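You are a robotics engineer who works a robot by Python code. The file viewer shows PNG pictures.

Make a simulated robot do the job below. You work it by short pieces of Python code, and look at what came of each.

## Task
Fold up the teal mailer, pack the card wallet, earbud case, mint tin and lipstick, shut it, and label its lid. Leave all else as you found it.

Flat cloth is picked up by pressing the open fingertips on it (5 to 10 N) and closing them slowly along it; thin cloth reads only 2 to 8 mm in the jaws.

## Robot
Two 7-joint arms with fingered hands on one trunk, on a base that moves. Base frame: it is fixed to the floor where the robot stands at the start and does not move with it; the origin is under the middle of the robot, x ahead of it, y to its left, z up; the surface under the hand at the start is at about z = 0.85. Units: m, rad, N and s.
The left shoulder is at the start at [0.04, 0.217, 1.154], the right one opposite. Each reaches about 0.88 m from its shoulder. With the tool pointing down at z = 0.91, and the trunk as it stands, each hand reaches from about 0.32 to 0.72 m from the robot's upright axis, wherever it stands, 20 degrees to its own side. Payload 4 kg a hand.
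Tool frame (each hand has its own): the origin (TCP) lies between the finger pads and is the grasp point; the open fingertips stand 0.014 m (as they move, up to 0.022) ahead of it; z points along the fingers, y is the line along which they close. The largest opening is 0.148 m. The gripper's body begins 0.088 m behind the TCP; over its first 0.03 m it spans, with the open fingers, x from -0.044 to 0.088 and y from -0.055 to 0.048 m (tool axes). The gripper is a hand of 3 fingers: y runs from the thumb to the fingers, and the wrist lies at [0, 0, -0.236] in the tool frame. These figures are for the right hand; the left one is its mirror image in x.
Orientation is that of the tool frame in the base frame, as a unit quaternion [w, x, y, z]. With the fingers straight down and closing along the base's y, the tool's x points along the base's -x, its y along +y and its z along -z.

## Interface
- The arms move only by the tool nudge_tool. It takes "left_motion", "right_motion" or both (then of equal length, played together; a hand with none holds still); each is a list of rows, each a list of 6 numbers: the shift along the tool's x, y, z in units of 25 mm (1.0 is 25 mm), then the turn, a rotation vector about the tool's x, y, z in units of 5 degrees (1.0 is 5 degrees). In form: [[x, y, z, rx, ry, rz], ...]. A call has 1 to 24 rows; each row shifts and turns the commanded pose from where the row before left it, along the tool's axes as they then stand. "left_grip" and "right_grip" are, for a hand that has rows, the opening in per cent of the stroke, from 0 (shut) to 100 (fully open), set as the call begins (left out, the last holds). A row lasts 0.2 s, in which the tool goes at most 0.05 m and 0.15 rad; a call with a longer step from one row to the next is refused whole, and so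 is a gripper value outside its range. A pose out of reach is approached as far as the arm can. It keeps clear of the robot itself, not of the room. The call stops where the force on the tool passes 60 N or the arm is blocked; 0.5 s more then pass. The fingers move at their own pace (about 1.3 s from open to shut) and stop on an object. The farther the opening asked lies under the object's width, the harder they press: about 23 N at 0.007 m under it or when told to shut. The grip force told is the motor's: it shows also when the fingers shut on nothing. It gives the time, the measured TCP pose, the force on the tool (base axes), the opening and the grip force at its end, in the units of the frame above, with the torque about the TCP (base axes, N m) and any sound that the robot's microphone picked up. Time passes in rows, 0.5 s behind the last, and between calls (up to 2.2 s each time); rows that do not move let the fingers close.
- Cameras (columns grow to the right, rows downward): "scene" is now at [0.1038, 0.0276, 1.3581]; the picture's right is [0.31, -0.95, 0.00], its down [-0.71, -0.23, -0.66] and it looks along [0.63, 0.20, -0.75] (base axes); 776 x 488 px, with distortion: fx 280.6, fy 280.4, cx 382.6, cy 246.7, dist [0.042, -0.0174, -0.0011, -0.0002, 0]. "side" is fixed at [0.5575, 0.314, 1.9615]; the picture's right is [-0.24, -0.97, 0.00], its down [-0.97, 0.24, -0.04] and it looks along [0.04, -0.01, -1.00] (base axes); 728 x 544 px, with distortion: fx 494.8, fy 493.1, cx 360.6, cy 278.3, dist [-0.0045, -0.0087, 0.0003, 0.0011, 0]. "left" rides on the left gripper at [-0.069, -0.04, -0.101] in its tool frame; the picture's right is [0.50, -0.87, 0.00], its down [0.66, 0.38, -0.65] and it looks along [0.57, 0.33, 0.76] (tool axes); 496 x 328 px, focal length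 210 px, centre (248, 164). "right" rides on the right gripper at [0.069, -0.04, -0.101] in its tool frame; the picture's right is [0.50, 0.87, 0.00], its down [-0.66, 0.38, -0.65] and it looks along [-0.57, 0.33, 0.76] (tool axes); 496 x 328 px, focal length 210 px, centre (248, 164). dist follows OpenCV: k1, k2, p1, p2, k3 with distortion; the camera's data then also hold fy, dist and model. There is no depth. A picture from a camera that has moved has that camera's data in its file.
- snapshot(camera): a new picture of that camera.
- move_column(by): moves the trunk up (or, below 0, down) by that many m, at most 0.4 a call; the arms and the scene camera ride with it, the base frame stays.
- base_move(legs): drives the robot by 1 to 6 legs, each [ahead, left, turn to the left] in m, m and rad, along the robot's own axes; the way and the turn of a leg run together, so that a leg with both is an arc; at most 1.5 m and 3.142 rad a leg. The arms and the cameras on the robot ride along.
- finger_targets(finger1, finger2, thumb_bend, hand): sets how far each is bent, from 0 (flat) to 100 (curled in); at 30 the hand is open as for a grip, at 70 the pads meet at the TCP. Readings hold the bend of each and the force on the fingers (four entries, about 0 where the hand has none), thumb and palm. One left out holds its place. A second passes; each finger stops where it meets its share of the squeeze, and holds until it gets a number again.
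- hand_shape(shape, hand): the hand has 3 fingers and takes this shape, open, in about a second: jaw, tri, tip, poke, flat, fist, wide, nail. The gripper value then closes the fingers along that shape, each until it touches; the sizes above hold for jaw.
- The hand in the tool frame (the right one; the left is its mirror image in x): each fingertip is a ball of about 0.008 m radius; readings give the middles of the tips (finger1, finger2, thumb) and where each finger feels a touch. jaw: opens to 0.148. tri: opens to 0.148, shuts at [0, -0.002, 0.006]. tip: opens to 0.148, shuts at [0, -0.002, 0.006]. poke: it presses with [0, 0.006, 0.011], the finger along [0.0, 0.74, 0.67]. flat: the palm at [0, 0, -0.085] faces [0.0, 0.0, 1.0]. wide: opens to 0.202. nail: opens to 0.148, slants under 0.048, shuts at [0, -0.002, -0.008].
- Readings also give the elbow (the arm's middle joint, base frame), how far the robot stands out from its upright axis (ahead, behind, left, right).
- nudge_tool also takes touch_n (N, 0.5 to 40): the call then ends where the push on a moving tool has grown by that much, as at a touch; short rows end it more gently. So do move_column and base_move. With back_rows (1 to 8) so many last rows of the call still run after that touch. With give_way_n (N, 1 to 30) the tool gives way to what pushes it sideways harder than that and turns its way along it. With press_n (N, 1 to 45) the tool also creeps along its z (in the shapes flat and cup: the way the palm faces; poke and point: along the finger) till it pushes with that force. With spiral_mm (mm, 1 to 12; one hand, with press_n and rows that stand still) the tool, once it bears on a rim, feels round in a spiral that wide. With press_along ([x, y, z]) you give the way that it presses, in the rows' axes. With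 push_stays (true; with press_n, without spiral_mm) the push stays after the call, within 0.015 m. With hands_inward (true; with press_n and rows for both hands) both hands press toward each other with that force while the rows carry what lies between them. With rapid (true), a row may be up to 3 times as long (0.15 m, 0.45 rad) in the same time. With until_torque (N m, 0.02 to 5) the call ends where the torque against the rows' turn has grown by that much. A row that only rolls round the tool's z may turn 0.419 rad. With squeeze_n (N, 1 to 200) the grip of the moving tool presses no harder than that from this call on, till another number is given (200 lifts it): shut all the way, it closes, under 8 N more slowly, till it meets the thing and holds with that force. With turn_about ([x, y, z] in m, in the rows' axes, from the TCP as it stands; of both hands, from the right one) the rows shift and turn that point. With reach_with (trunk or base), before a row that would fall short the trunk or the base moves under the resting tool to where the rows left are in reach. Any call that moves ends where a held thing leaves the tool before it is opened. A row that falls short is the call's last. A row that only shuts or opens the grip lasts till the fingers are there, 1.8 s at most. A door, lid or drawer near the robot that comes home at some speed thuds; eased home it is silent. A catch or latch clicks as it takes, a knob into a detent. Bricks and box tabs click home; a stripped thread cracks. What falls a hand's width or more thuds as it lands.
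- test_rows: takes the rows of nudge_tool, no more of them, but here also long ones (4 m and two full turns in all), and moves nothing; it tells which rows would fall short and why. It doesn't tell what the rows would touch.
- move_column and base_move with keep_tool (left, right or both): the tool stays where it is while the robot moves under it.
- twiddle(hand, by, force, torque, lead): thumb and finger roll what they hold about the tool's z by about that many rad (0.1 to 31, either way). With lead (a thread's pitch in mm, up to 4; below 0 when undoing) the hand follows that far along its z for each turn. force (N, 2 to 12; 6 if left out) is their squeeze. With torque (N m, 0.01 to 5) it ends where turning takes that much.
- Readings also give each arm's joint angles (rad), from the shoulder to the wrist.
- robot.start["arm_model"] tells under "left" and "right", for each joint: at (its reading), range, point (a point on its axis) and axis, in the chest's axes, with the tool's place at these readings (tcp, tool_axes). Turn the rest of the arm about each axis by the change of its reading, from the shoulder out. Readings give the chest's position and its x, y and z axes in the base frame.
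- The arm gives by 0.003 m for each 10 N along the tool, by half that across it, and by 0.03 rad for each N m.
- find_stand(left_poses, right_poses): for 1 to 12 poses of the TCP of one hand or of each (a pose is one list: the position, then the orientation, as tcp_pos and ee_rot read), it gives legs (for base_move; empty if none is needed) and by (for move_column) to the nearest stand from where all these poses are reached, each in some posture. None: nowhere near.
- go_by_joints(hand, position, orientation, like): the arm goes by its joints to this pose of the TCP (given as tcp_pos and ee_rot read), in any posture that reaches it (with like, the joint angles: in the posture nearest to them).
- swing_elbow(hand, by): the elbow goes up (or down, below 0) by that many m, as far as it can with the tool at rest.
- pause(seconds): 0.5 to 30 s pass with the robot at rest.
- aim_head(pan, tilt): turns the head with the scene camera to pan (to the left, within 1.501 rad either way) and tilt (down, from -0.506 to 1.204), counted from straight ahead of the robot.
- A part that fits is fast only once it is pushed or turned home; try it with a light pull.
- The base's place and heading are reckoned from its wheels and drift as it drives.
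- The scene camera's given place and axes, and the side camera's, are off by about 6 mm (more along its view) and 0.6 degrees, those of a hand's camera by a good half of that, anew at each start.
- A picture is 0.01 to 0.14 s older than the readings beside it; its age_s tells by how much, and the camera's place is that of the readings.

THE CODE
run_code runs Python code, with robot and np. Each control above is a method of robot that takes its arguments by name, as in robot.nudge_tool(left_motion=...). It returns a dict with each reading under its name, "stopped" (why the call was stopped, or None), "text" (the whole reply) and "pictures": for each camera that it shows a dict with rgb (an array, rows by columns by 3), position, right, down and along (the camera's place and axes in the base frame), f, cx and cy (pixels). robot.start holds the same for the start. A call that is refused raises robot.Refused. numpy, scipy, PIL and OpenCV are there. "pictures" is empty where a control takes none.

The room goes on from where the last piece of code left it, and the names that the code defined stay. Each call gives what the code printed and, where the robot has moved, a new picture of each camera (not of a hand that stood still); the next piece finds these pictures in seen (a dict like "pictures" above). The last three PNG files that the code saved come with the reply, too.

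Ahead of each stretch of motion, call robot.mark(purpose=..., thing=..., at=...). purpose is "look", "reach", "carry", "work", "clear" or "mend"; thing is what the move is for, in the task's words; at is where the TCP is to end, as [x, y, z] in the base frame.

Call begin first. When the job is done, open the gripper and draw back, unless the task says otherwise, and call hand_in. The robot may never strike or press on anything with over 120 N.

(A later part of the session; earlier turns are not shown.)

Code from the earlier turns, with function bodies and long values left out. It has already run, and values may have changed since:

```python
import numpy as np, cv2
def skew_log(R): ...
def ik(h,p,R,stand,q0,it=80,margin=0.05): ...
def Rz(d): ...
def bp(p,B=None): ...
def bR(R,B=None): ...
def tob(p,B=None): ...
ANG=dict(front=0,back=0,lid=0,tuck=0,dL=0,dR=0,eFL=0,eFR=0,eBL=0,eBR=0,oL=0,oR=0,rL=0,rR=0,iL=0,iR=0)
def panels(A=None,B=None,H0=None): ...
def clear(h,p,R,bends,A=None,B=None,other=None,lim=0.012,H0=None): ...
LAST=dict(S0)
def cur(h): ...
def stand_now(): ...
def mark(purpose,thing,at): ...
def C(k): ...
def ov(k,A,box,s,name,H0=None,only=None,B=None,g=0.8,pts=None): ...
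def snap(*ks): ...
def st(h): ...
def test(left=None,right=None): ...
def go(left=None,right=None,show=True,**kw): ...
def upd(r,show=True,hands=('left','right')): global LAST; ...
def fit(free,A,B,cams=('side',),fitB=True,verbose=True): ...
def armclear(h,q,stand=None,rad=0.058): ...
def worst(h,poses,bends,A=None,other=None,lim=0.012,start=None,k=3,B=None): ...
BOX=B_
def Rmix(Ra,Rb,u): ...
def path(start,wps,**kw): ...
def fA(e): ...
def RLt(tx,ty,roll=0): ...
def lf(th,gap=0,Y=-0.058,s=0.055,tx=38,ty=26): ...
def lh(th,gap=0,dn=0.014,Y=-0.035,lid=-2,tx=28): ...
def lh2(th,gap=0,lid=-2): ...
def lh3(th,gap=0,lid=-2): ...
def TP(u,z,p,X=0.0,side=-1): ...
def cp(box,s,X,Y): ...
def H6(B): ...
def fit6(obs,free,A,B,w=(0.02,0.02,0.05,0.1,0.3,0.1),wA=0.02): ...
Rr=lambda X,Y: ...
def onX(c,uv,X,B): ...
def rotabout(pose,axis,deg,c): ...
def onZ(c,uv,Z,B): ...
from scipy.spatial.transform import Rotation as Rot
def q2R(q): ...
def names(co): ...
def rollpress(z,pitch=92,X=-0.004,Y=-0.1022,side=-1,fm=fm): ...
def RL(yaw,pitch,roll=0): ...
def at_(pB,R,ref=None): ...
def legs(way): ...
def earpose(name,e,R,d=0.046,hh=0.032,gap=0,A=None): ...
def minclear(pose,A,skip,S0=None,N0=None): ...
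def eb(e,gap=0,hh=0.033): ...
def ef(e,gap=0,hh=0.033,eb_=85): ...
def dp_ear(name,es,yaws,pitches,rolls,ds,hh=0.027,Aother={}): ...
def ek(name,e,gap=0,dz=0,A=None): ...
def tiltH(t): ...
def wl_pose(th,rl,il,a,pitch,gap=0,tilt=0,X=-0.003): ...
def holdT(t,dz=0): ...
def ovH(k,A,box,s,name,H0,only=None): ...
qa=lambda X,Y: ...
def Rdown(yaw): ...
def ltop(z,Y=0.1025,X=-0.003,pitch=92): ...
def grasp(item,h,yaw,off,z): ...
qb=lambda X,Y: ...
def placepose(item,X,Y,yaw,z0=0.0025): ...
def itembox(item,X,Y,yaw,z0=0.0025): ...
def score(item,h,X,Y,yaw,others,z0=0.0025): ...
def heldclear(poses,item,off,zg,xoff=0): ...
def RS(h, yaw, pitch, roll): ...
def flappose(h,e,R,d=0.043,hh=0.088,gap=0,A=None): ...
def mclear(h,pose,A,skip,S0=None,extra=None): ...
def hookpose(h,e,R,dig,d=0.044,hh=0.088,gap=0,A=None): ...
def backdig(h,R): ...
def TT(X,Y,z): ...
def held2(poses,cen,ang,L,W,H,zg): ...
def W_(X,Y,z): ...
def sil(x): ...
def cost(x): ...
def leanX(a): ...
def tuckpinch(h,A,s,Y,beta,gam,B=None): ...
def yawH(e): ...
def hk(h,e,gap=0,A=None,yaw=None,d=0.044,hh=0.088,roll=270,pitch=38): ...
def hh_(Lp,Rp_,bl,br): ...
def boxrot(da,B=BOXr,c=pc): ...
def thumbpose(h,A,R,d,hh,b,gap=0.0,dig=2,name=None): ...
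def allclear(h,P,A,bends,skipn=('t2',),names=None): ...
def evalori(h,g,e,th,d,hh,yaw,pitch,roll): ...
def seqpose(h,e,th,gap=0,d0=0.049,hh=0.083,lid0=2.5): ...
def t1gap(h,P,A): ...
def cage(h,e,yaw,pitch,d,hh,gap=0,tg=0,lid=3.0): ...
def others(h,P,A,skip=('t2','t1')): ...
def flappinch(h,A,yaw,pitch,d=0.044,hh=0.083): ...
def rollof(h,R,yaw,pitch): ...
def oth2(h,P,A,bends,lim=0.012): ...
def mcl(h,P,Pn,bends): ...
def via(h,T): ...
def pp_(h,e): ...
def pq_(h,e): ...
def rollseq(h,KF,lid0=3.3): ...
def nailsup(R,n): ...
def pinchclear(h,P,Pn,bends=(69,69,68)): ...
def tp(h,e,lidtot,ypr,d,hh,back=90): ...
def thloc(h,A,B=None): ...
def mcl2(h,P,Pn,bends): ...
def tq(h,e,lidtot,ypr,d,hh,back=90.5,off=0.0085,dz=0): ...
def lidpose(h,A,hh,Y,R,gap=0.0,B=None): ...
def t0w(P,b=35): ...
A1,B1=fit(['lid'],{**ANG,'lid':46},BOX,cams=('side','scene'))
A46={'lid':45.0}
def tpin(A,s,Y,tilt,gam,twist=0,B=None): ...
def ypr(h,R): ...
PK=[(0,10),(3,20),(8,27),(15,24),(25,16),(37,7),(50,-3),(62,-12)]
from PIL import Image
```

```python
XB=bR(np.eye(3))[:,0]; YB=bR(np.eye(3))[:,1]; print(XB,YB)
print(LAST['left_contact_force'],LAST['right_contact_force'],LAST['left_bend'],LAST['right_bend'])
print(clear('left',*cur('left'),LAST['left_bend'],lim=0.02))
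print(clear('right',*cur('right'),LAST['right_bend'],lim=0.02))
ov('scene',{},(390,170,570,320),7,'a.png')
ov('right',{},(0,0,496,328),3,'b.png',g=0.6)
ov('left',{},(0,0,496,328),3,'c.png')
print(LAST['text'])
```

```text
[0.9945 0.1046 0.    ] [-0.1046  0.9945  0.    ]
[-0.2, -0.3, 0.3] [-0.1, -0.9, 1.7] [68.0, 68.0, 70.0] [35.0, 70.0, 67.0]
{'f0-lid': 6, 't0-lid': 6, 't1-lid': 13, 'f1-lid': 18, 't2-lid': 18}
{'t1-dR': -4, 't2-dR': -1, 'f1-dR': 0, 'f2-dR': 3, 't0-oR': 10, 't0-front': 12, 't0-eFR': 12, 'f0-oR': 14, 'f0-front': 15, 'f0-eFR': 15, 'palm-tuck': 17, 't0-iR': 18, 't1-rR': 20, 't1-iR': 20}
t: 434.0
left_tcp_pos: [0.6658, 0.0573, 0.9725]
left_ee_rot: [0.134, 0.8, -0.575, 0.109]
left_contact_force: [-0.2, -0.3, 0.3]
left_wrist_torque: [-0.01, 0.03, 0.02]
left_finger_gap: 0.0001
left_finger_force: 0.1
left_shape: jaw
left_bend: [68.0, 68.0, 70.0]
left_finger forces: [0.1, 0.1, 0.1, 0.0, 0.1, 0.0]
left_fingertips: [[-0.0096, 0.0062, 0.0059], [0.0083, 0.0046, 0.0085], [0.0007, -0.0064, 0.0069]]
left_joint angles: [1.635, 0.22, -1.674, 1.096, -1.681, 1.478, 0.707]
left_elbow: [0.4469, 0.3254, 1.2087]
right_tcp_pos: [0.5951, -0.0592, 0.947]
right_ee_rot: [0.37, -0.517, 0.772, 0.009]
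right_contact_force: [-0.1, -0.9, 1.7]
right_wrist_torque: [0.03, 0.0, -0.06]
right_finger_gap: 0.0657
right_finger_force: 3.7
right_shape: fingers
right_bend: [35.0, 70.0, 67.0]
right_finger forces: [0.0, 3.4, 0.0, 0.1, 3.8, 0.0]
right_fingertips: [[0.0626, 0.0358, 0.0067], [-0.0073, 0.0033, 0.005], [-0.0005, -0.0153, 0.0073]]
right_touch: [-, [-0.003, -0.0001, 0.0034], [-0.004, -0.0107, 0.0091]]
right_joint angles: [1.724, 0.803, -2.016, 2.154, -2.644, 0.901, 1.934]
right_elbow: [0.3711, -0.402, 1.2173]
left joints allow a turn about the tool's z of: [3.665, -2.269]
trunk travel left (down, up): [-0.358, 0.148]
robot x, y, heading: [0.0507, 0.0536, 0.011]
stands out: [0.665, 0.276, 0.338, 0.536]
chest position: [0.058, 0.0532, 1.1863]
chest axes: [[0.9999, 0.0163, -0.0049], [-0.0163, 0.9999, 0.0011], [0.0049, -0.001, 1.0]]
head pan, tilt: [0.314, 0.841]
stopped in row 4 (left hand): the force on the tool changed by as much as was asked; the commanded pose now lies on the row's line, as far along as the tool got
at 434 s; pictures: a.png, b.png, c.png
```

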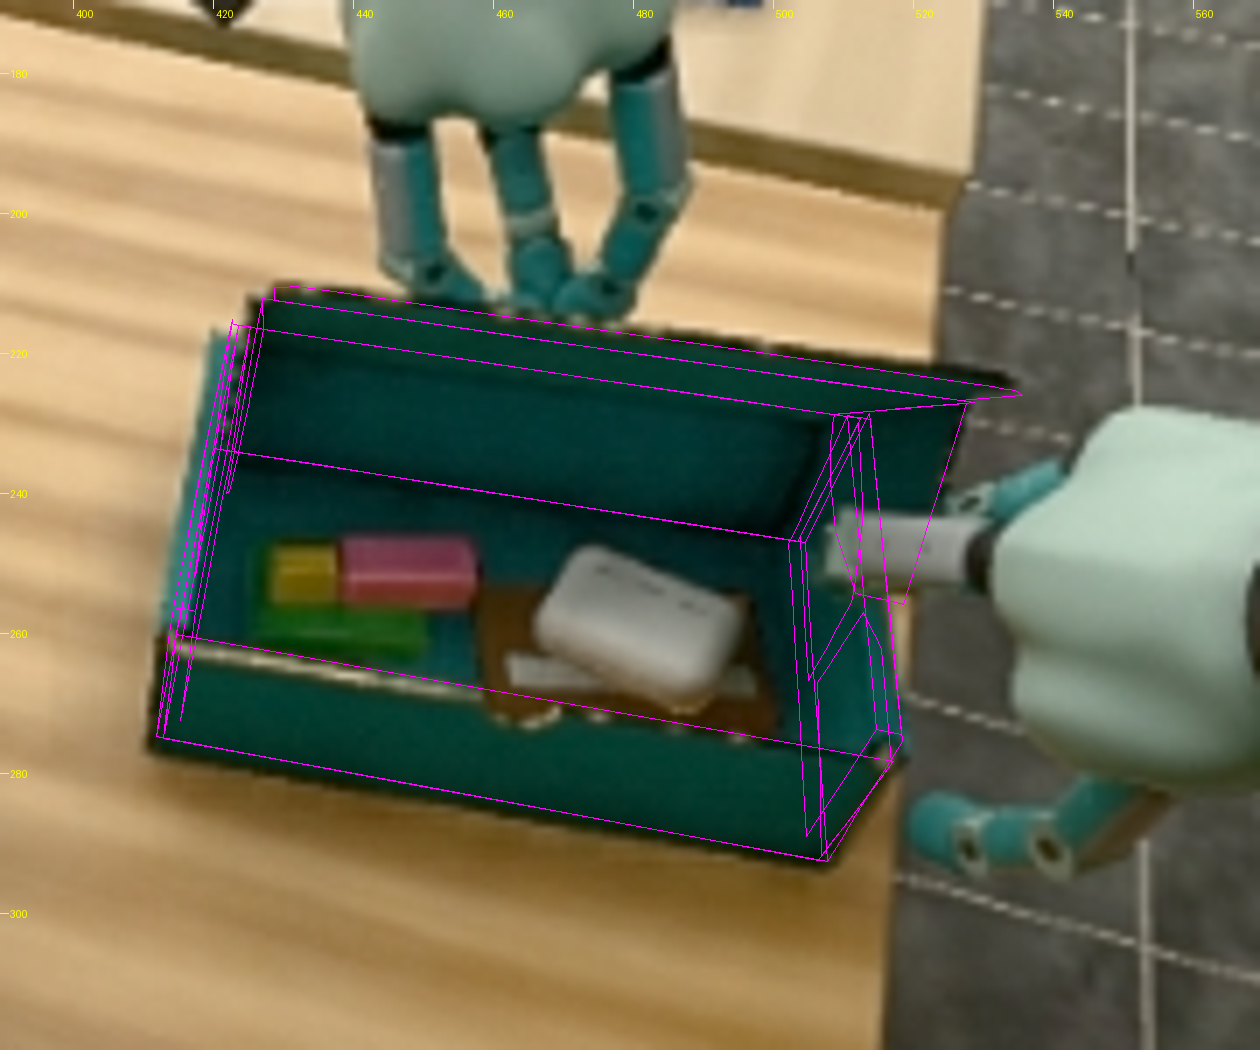

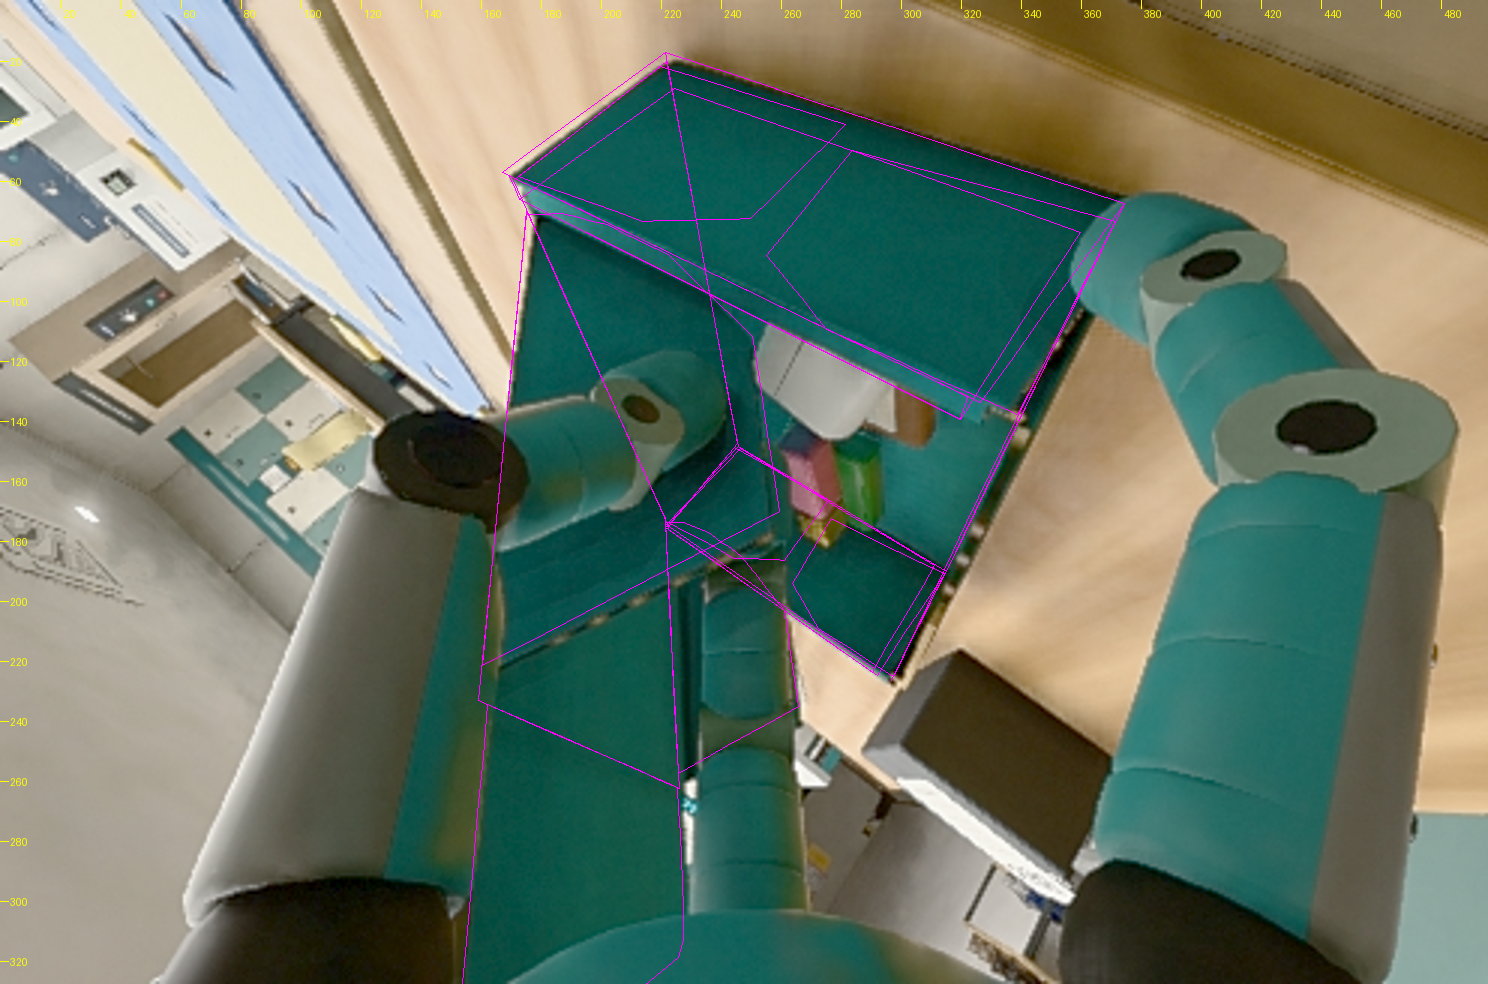

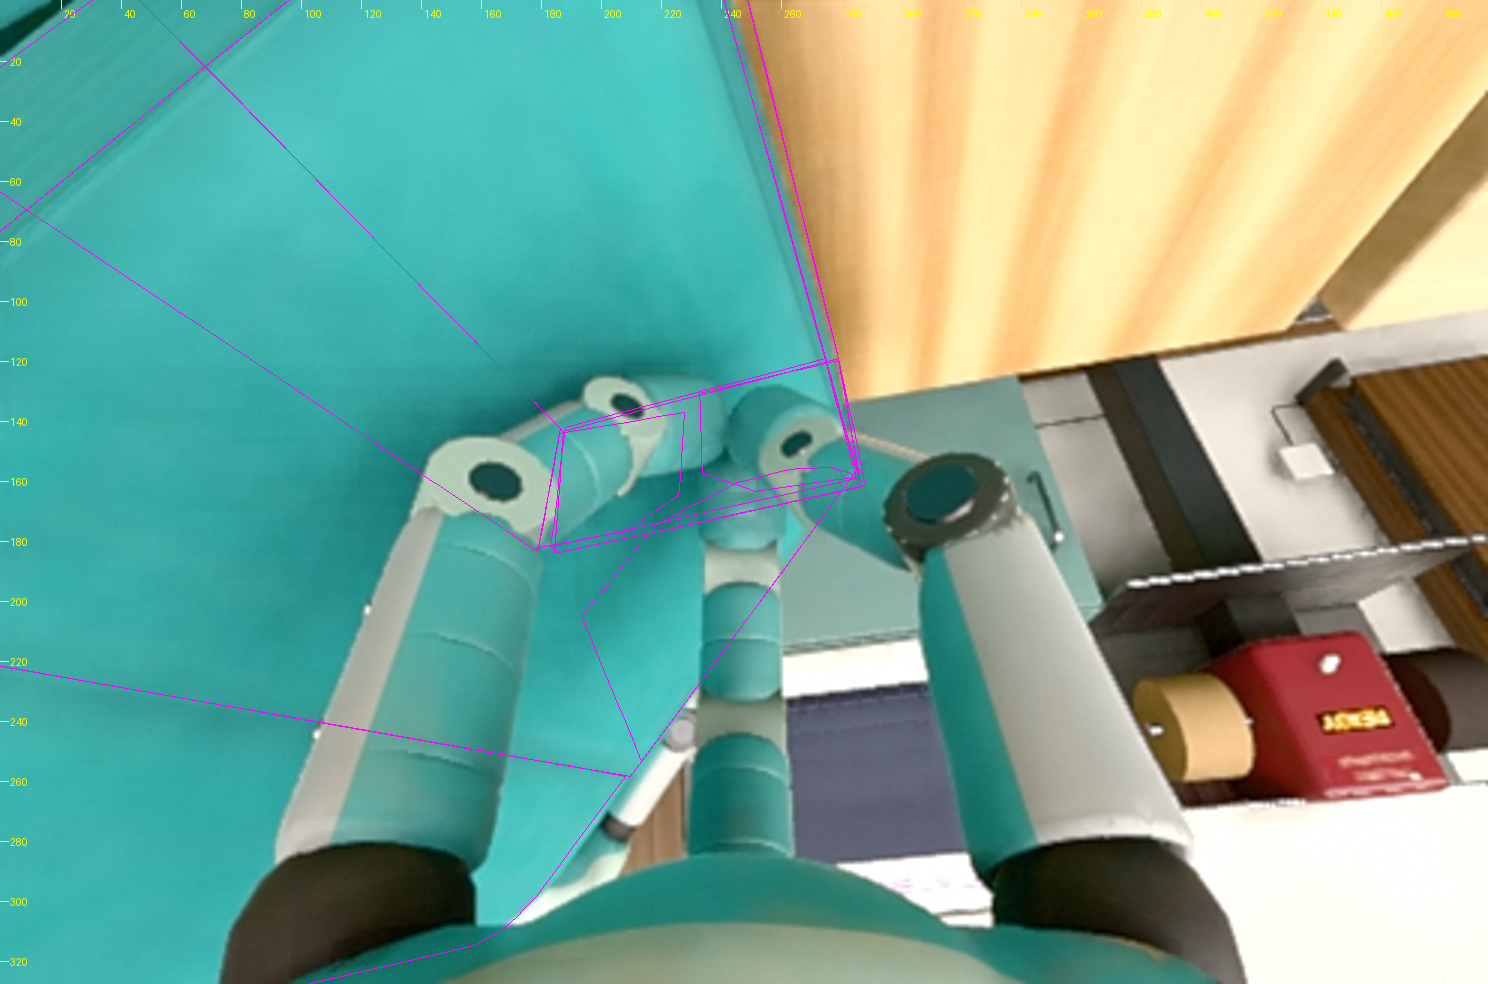

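```python
Ml=panels()['lid'][0]; nin=Ml[:3,2]; print(nin)
p,R=st('left')
tgt=(p+nin*0.0058,R)
mark('work','teal mailer lid',tgt[0])
r=go(left=path(st('left'),[tgt],n=3))
print(clear('left',*cur('left'),LAST['left_bend'],lim=0.02))
```

```text
[-0.7154 -0.0753 -0.6947]
t 435.1 stopped: None
  left p [0.6621, 0.057, 0.9679] F [1.0, 1.3, 0.9] T [0.0, 0.01, 0.0] gap 0.0001 bend [70.0, 70.0, 70.0] ff [0.8, 0.1, 0.1, 0.0, 0.1, 0.0] q [ 1.63  0.23 -1.67  1.12 -1.69  1.47  0.73]
  ( right [0.5949, -0.0594, 0.9469] F [-0.9, -0.1, 1.8] )
   left miss mm [ 0.9 -1.2  0.7] deg [-0.   0.1  0.1] elbow [0.4487, 0.3295, 1.2054]
{'f0-lid': 2, 't0-lid': 3, 't1-lid': 7, 'f1-lid': 12, 't2-lid': 12, 'f2-lid': 19}
at 435 s; pictures: scene, left, side
```

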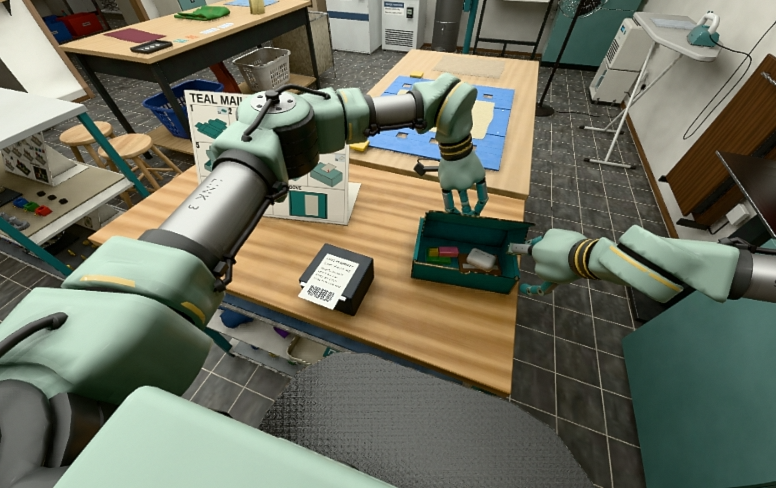

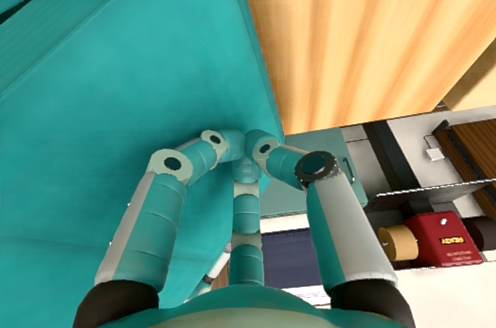

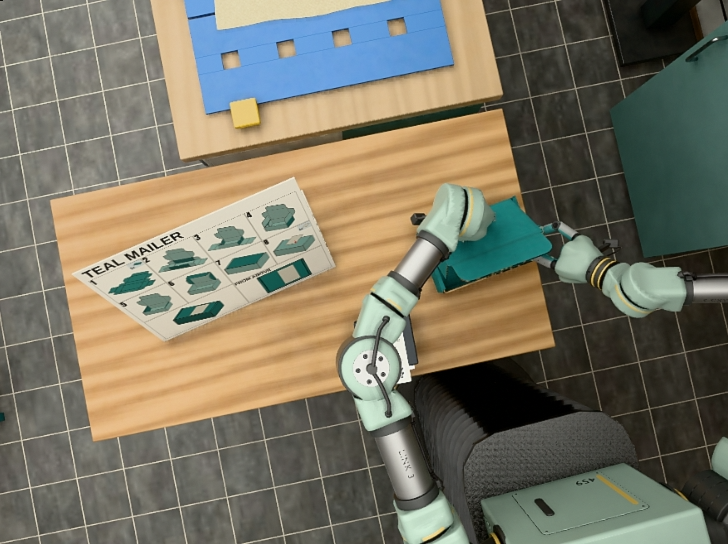

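```python
A46={'lid':45}
for Y in (-0.01,-0.025,-0.04):
    P=tpin(A46,0.040,Y,10,48); print(Y,np.round(P[0],4),ypr(P[1]) if 0 else '',np.round(P[1][:,2],2),np.round(P[1][:,1],2))
    print('  ',clear('right',*P,[60,60,60],A46,other=('left',*cur('left'),[70,70,70]),lim=0.03))
PK=[(0,10),(3,20),(8,27),(15,24),(25,16),(37,7),(50,-3),(62,-12)]
for tk,tl in PK:
    A={**A46,'tuck':tk}; P=tpin(A,0.040,-0.025,tl,48); print(tk,tl,np.round(tob(P[0])[0],4),np.round(P[1][:,2],2),np.round(P[1][:,1],2),clear('right',*P,[68,68,68],A,other=('left',*cur('left'),[70,70,70]),lim=0.015))
```

```text
-0.01 [0.5555 0.0231 1.0358]  [ 0.52  0.79 -0.33] [-0.6   0.07 -0.79]
   {'t0-tuck': 6, 't1-tuck': 6, 'f0-tuck': 10, 'f1-tuck': 11, 't2-tuck': 14, 'f2-tuck': 15, 't0-lid': 17, 'f0-lid': 19, 'palm-tuck': 27}
-0.025 [0.557  0.0082 1.0358]  [ 0.52  0.79 -0.33] [-0.6   0.07 -0.79]
   {'t0-tuck': 6, 't1-tuck': 6, 'f0-tuck': 10, 'f1-tuck': 11, 't2-tuck': 14, 'f2-tuck': 15, 't0-lid': 17, 'f0-lid': 19}
-0.04 [ 0.5586 -0.0067  1.0358]  [ 0.52  0.79 -0.33] [-0.6   0.07 -0.79]
   {'t0-tuck': 6, 't1-tuck': 6, 'f0-tuck': 10, 'f1-tuck': 11, 't2-tuck': 14, 'f2-tuck': 15, 't0-lid': 17, 'f0-lid': 19}
0 10 [-0.0642 -0.0283  0.1848] [ 0.52  0.79 -0.33] [-0.6   0.07 -0.79] {'t0-tuck': -1, 't2-tuck': -1, 't1-tuck': -1, 'f2-tuck': 1, 'f0-tuck': 3, 'f1-tuck': 3}
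3 20 [-0.0656 -0.0277  0.1821] [ 0.62  0.77 -0.15] [-0.46  0.21 -0.86] {'t0-tuck': -2, 't1-tuck': -2, 'f2-tuck': -1, 't2-tuck': -1, 'f0-tuck': 4, 'f1-tuck': 4}
8 27 [-0.0675 -0.0273  0.1784] [0.68 0.74 0.02] [-0.3   0.31 -0.9 ] {'f2-tuck': -4, 't0-tuck': -2, 't1-tuck': -2, 't2-tuck': -1, 'f0-tuck': 4, 'f1-tuck': 4}
15 24 [-0.0698 -0.0275  0.174 ] [0.66 0.75 0.07] [-0.23  0.28 -0.93] {'f2-tuck': -2, 't0-tuck': -2, 't1-tuck': -2, 't2-tuck': -1, 'f0-tuck': 4, 'f1-tuck': 4}
25 16 [-0.0722 -0.028   0.1675] [0.62 0.78 0.06] [-0.15  0.19 -0.97] {'t0-tuck': -1, 't2-tuck': -1, 't1-tuck': -1, 'f2-tuck': 0, 'f0-tuck': 4, 'f1-tuck': 4}
37 7 [-0.0736 -0.0284  0.1593] [0.59 0.8  0.05] [-0.04  0.09 -1.  ] {'t0-tuck': -1, 't2-tuck': -1, 't1-tuck': -1, 'f2-tuck': 1, 'f0-tuck': 3, 'f1-tuck': 3}
50 -3 [-0.0733 -0.0288  0.1504] [0.59 0.81 0.02] [ 0.08 -0.03 -1.  ] {'t0-tuck': -1, 't2-tuck': -1, 't1-tuck': -1, 'f0-tuck': 2, 'f1-tuck': 2, 'f2-tuck': 3}
62 -12 [-0.0712 -0.0291  0.1424] [0.61 0.79 0.01] [ 0.19 -0.13 -0.97] {'t0-tuck': -1, 't2-tuck': -1, 't1-tuck': -1, 'f0-tuck': 1, 'f1-tuck': 1, 'f2-tuck': 3}
at 435 s; pictures: none, as the robot has not moved
```

```python
Z=np.array([0,0,1.])
p0,R0r=st('right'); print(np.round(tob(p0)[0],4),ypr('right',R0r))
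YT=-0.025
Pp=tpin(A46,0.040,YT,10,48); print(ypr('right',Pp[1]))
def along_tuck(A,d,gam=48):
    M,_=panels(A)['tuck']; ex,ey=M[:3,0],M[:3,1]
    sg=np.sign(ey@YB); g=np.radians(gam)
    return d*(ex*np.cos(g)-sg*ey*np.sin(g))
pre=(Pp[0]+along_tuck(A46,0.055),Pp[1]); print(np.round(tob(pre[0])[0],4))
W1=[(p0-0.008*YB,R0r),(p0-0.011*YB-0.021*XB+0.005*Z,R0r),(p0-0.018*YB-0.040*XB+0.015*Z,RS('right',52,48,243))]
Pa=path(st('right'),W1,step=0.012)
print(len(Pa),worst('right',Pa,[35,58,67],lim=0.008))
W2=[(bp([-0.105,-0.125,0.150]),Rmix(W1[-1][1],Pp[1],0.45)),(bp([-0.108,-0.105,0.200]),Rmix(W1[-1][1],Pp[1],0.9)),pre]
Pb=path(W1[-1],W2,step=0.03)
print(len(Pb),worst('right',Pb,[35,58,67],start=W1[-1],lim=0.015),worst('right',Pb,[56,56,56],start=W1[-1],lim=0.015))
Pc=path(pre,[Pp],step=0.02); print(worst('right',Pc,[56,56,56],A46,start=pre,lim=0.015))
print(np.degrees(np.linalg.norm(skew_log(W1[-1][1].T@Pp[1]))))
print(test(right=Pa+Pb+Pc) if len(Pa+Pb+Pc)<=24 else len(Pa+Pb+Pc))
```

```text
[-0.0345 -0.0994  0.0965] (61, 46, 237)
(39, 19, 213)
[-0.0909 -0.0691  0.2101]
6 {'t2-dR': (1, 0), 'f2-dR': (5, 0), 't1-dR': (7, 2)}
10 {'t2-tuck': (11, 9)} {}
{'t0-tuck': (10, 0), 't1-tuck': (10, 3), 'f0-tuck': (14, 0)}
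48.12021097115123
True
at 435 s; pictures: scene, side
```

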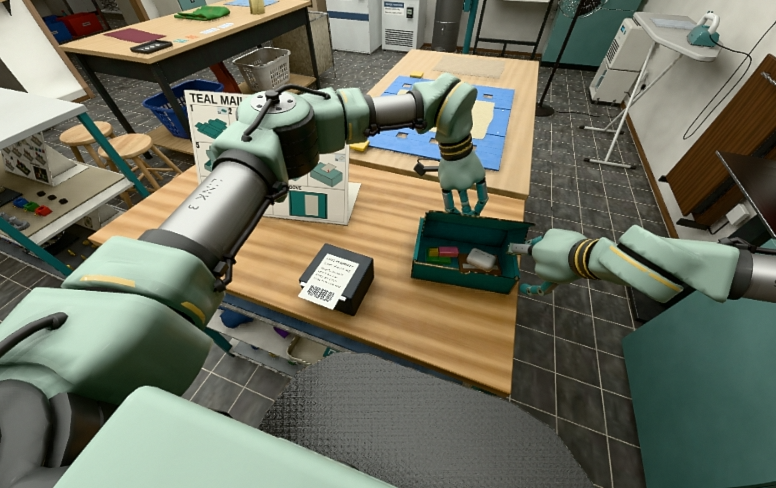

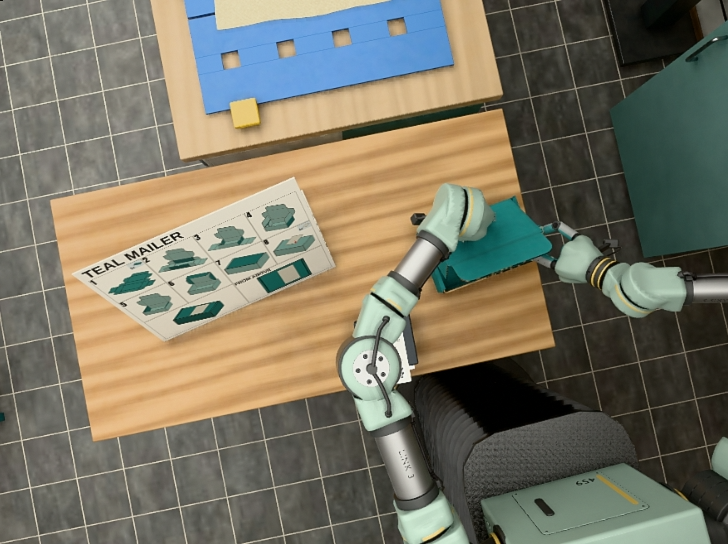

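```python
mark('clear','teal mailer dust flap',W1[-1][0])
r=upd(robot.finger_targets(finger2=58,hand='right'))
nin=panels()['lid'][0][:3,2]
p,R=st('left'); Lp=path(st('left'),[(p+nin*0.002,R)],n=4)
p0,R0r=st('right')
W1=[(p0-0.007*YB,R0r),(p0-0.010*YB-0.021*XB+0.005*Z,R0r),(p0-0.018*YB-0.040*XB+0.015*Z,RS('right',54,44,235))]
Pa=path(st('right'),W1,step=0.012)
print(worst('right',Pa,[35,58,67],lim=0.008))
r=go(left=Lp,right=Pa)
snap('scene','side','right')
ov('scene',{},(390,170,570,320),7,'a.png',only=['lid','tuck','dL','dR','front'])
ov('right',{},(0,0,496,328),3,'b.png',g=0.6,only=['lid','tuck','dL','dR','front','oR'])
```

```text
t 437.2 stopped: None
  left p [0.6622, 0.0566, 0.9678] F [0.7, 0.2, 1.3] T [0.01, 0.04, -0.02] gap 0.0001 bend [70.0, 70.0, 70.0] ff [2.1, 0.0, 0.1, 0.0, 0.0, 0.1] q [ 1.63  0.23 -1.67  1.12 -1.69  1.47  0.72]
  right p [0.5954, -0.0592, 0.9468] F [-0.2, -1.7, -0.9] T [0.0, -0.04, -0.01] gap 0.0661 bend [35.0, 58.0, 67.0] ff [0.0, 0.0, 0.0, 0.1, 1.4, 0.0] q [ 1.73  0.8  -2.02  2.15 -2.64  0.9   1.93]
{'t2-dR': (1, 0), 'f2-dR': (5, 0)}
t 438.8 stopped: None
  left p [0.6594, 0.0575, 0.9663] F [1.0, -0.1, 1.4] T [0.02, 0.06, 0.01] gap 0.0001 bend [70.0, 70.0, 70.0] ff [1.4, 0.1, 0.0, 0.0, 0.0, 0.0] q [ 1.63  0.23 -1.67  1.13 -1.69  1.46  0.73]
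  right p [0.5571, -0.0814, 0.9623] F [-0.8, -0.5, -0.4] T [-0.02, -0.02, -0.02] gap 0.0658 bend [35.0, 57.0, 67.0] ff [0.1, 0.1, 0.0, 0.0, 0.1, 0.1] q [ 1.76  0.96 -2.04  2.27 -2.6   0.78  1.77]
   left miss mm [-0.4 -0.   0.3] deg [0.1 0.2 0.1] elbow [0.451, 0.3344, 1.2017]
   right miss mm [ 0.8  0.2 -0.1] deg [-0.1 -0.1 -0. ] elbow [0.3336, -0.441, 1.217]
at 439 s; pictures: scene, right, side, a.png, b.png
```

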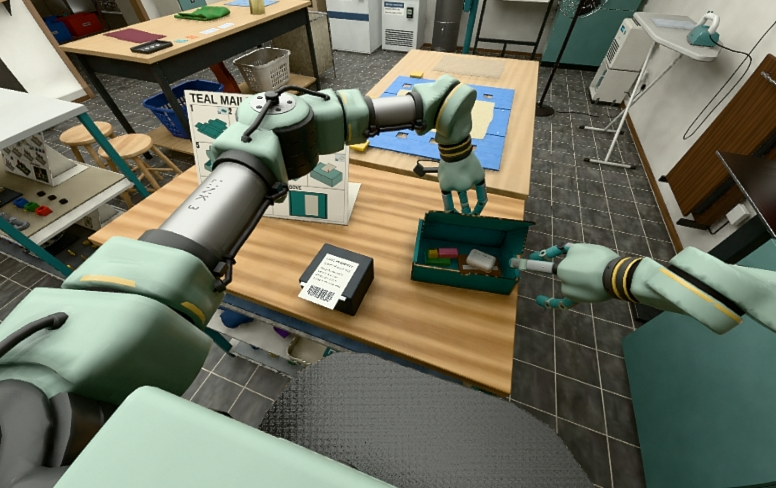

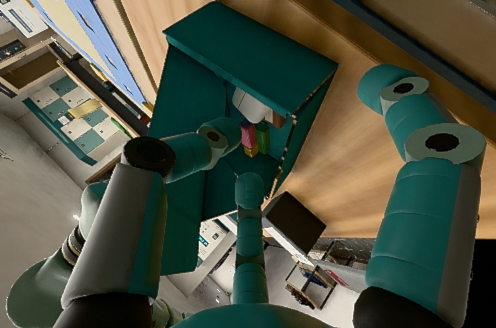

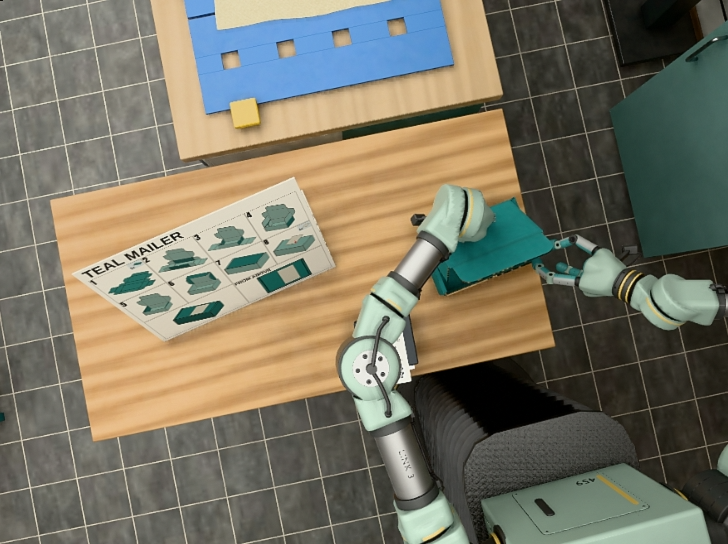

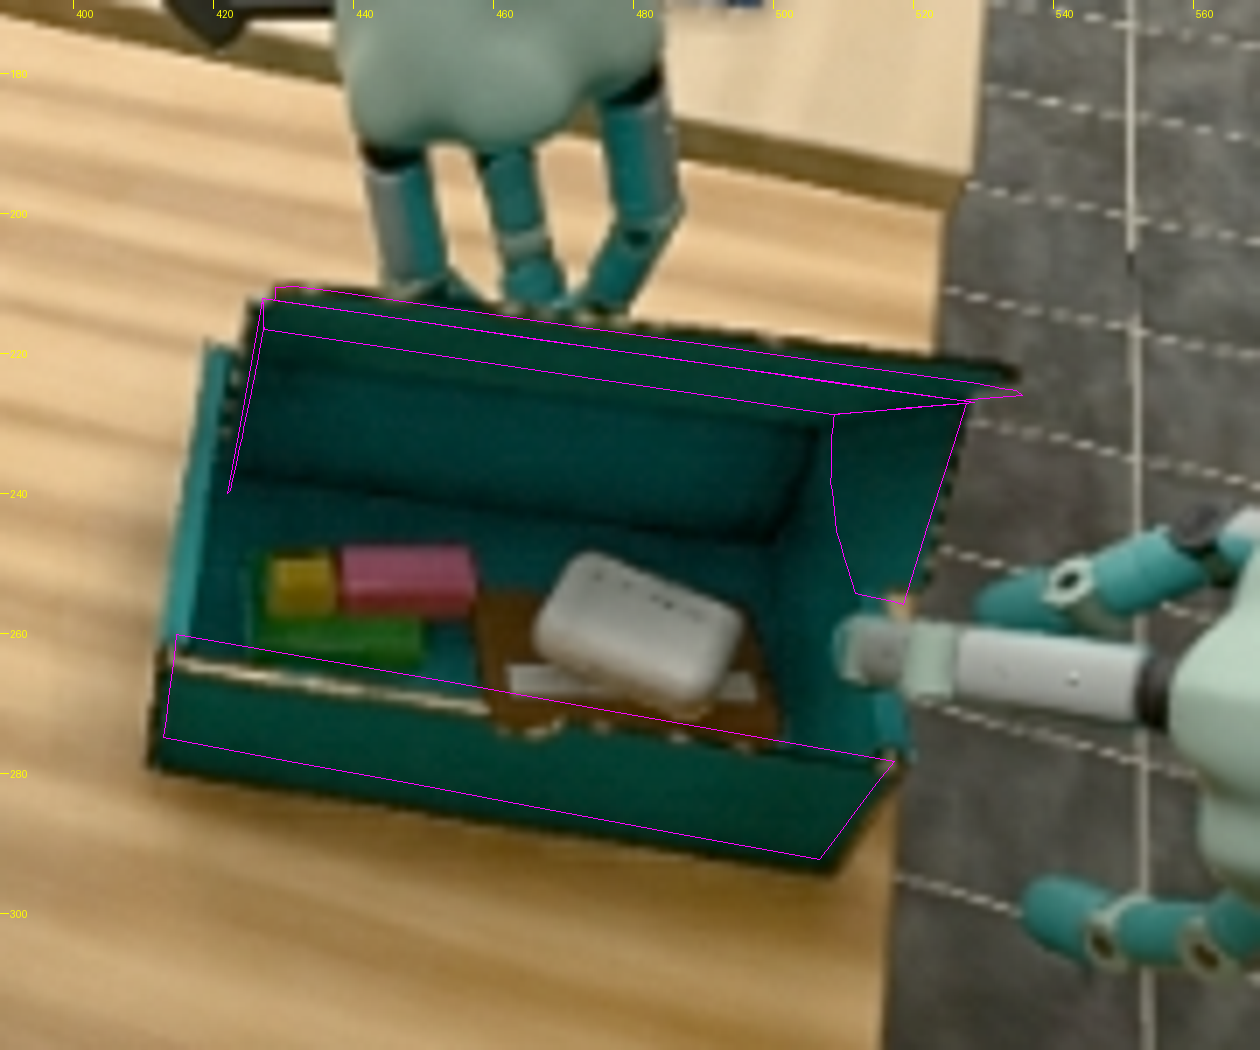

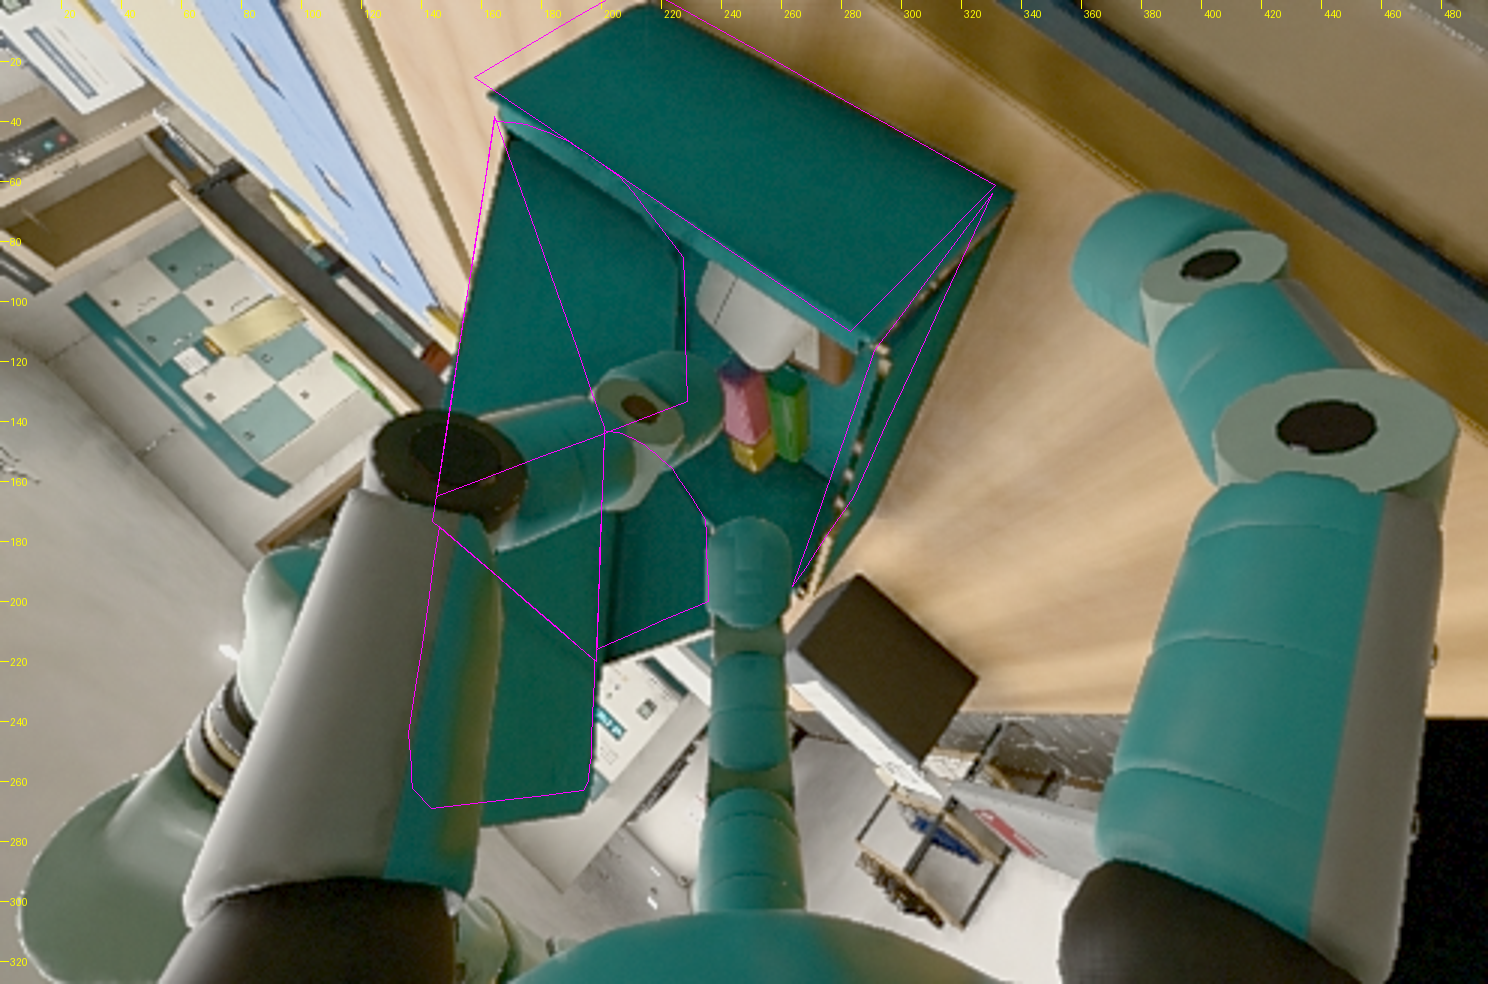

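```python
old=C('scene')['rgb'].copy()
snap('scene','side','right','left')
print(np.abs(old.astype(int)-C('scene')['rgb'])[200:300,400:540].mean())
A1,B1=fit(['lid','tuck'],{'lid':42.5,'tuck':0},[BOX[0]-0.004,BOX[1],BOX[2]],cams=('side','scene'))
A2,B2=fit(['lid'],{'lid':42.5},[BOX[0]-0.004,BOX[1],BOX[2]],cams=('side','scene'))
ov('scene',A2,(390,170,570,320),7,'a.png',B=B2,only=['lid','tuck','dL','dR','front','oR','oL','back'])
ov('right',A2,(0,0,496,328),3,'b.png',B=B2,g=0.6,only=['lid','tuck','dL','dR','front','oR'])
ov('side',A2,(410,180,580,310),7,'c.png',B=B2,only=['lid','tuck','dL','dR','front','oR','oL'])
print(clear('left',*cur('left'),LAST['left_bend'],A2,B2,lim=0.02))
```

```text
0.7880952380952381
box [0.6128 0.0427 7.4207] {'lid': 38.3, 'tuck': 11.4}
box [0.6127 0.0427 7.8555] {'lid': 41.1}
{'f0-lid': 2, 't0-lid': 2, 't1-lid': 7, 'f1-lid': 11, 't2-lid': 12, 'f2-lid': 19}
at 439 s; pictures: a.png, b.png, c.png
```

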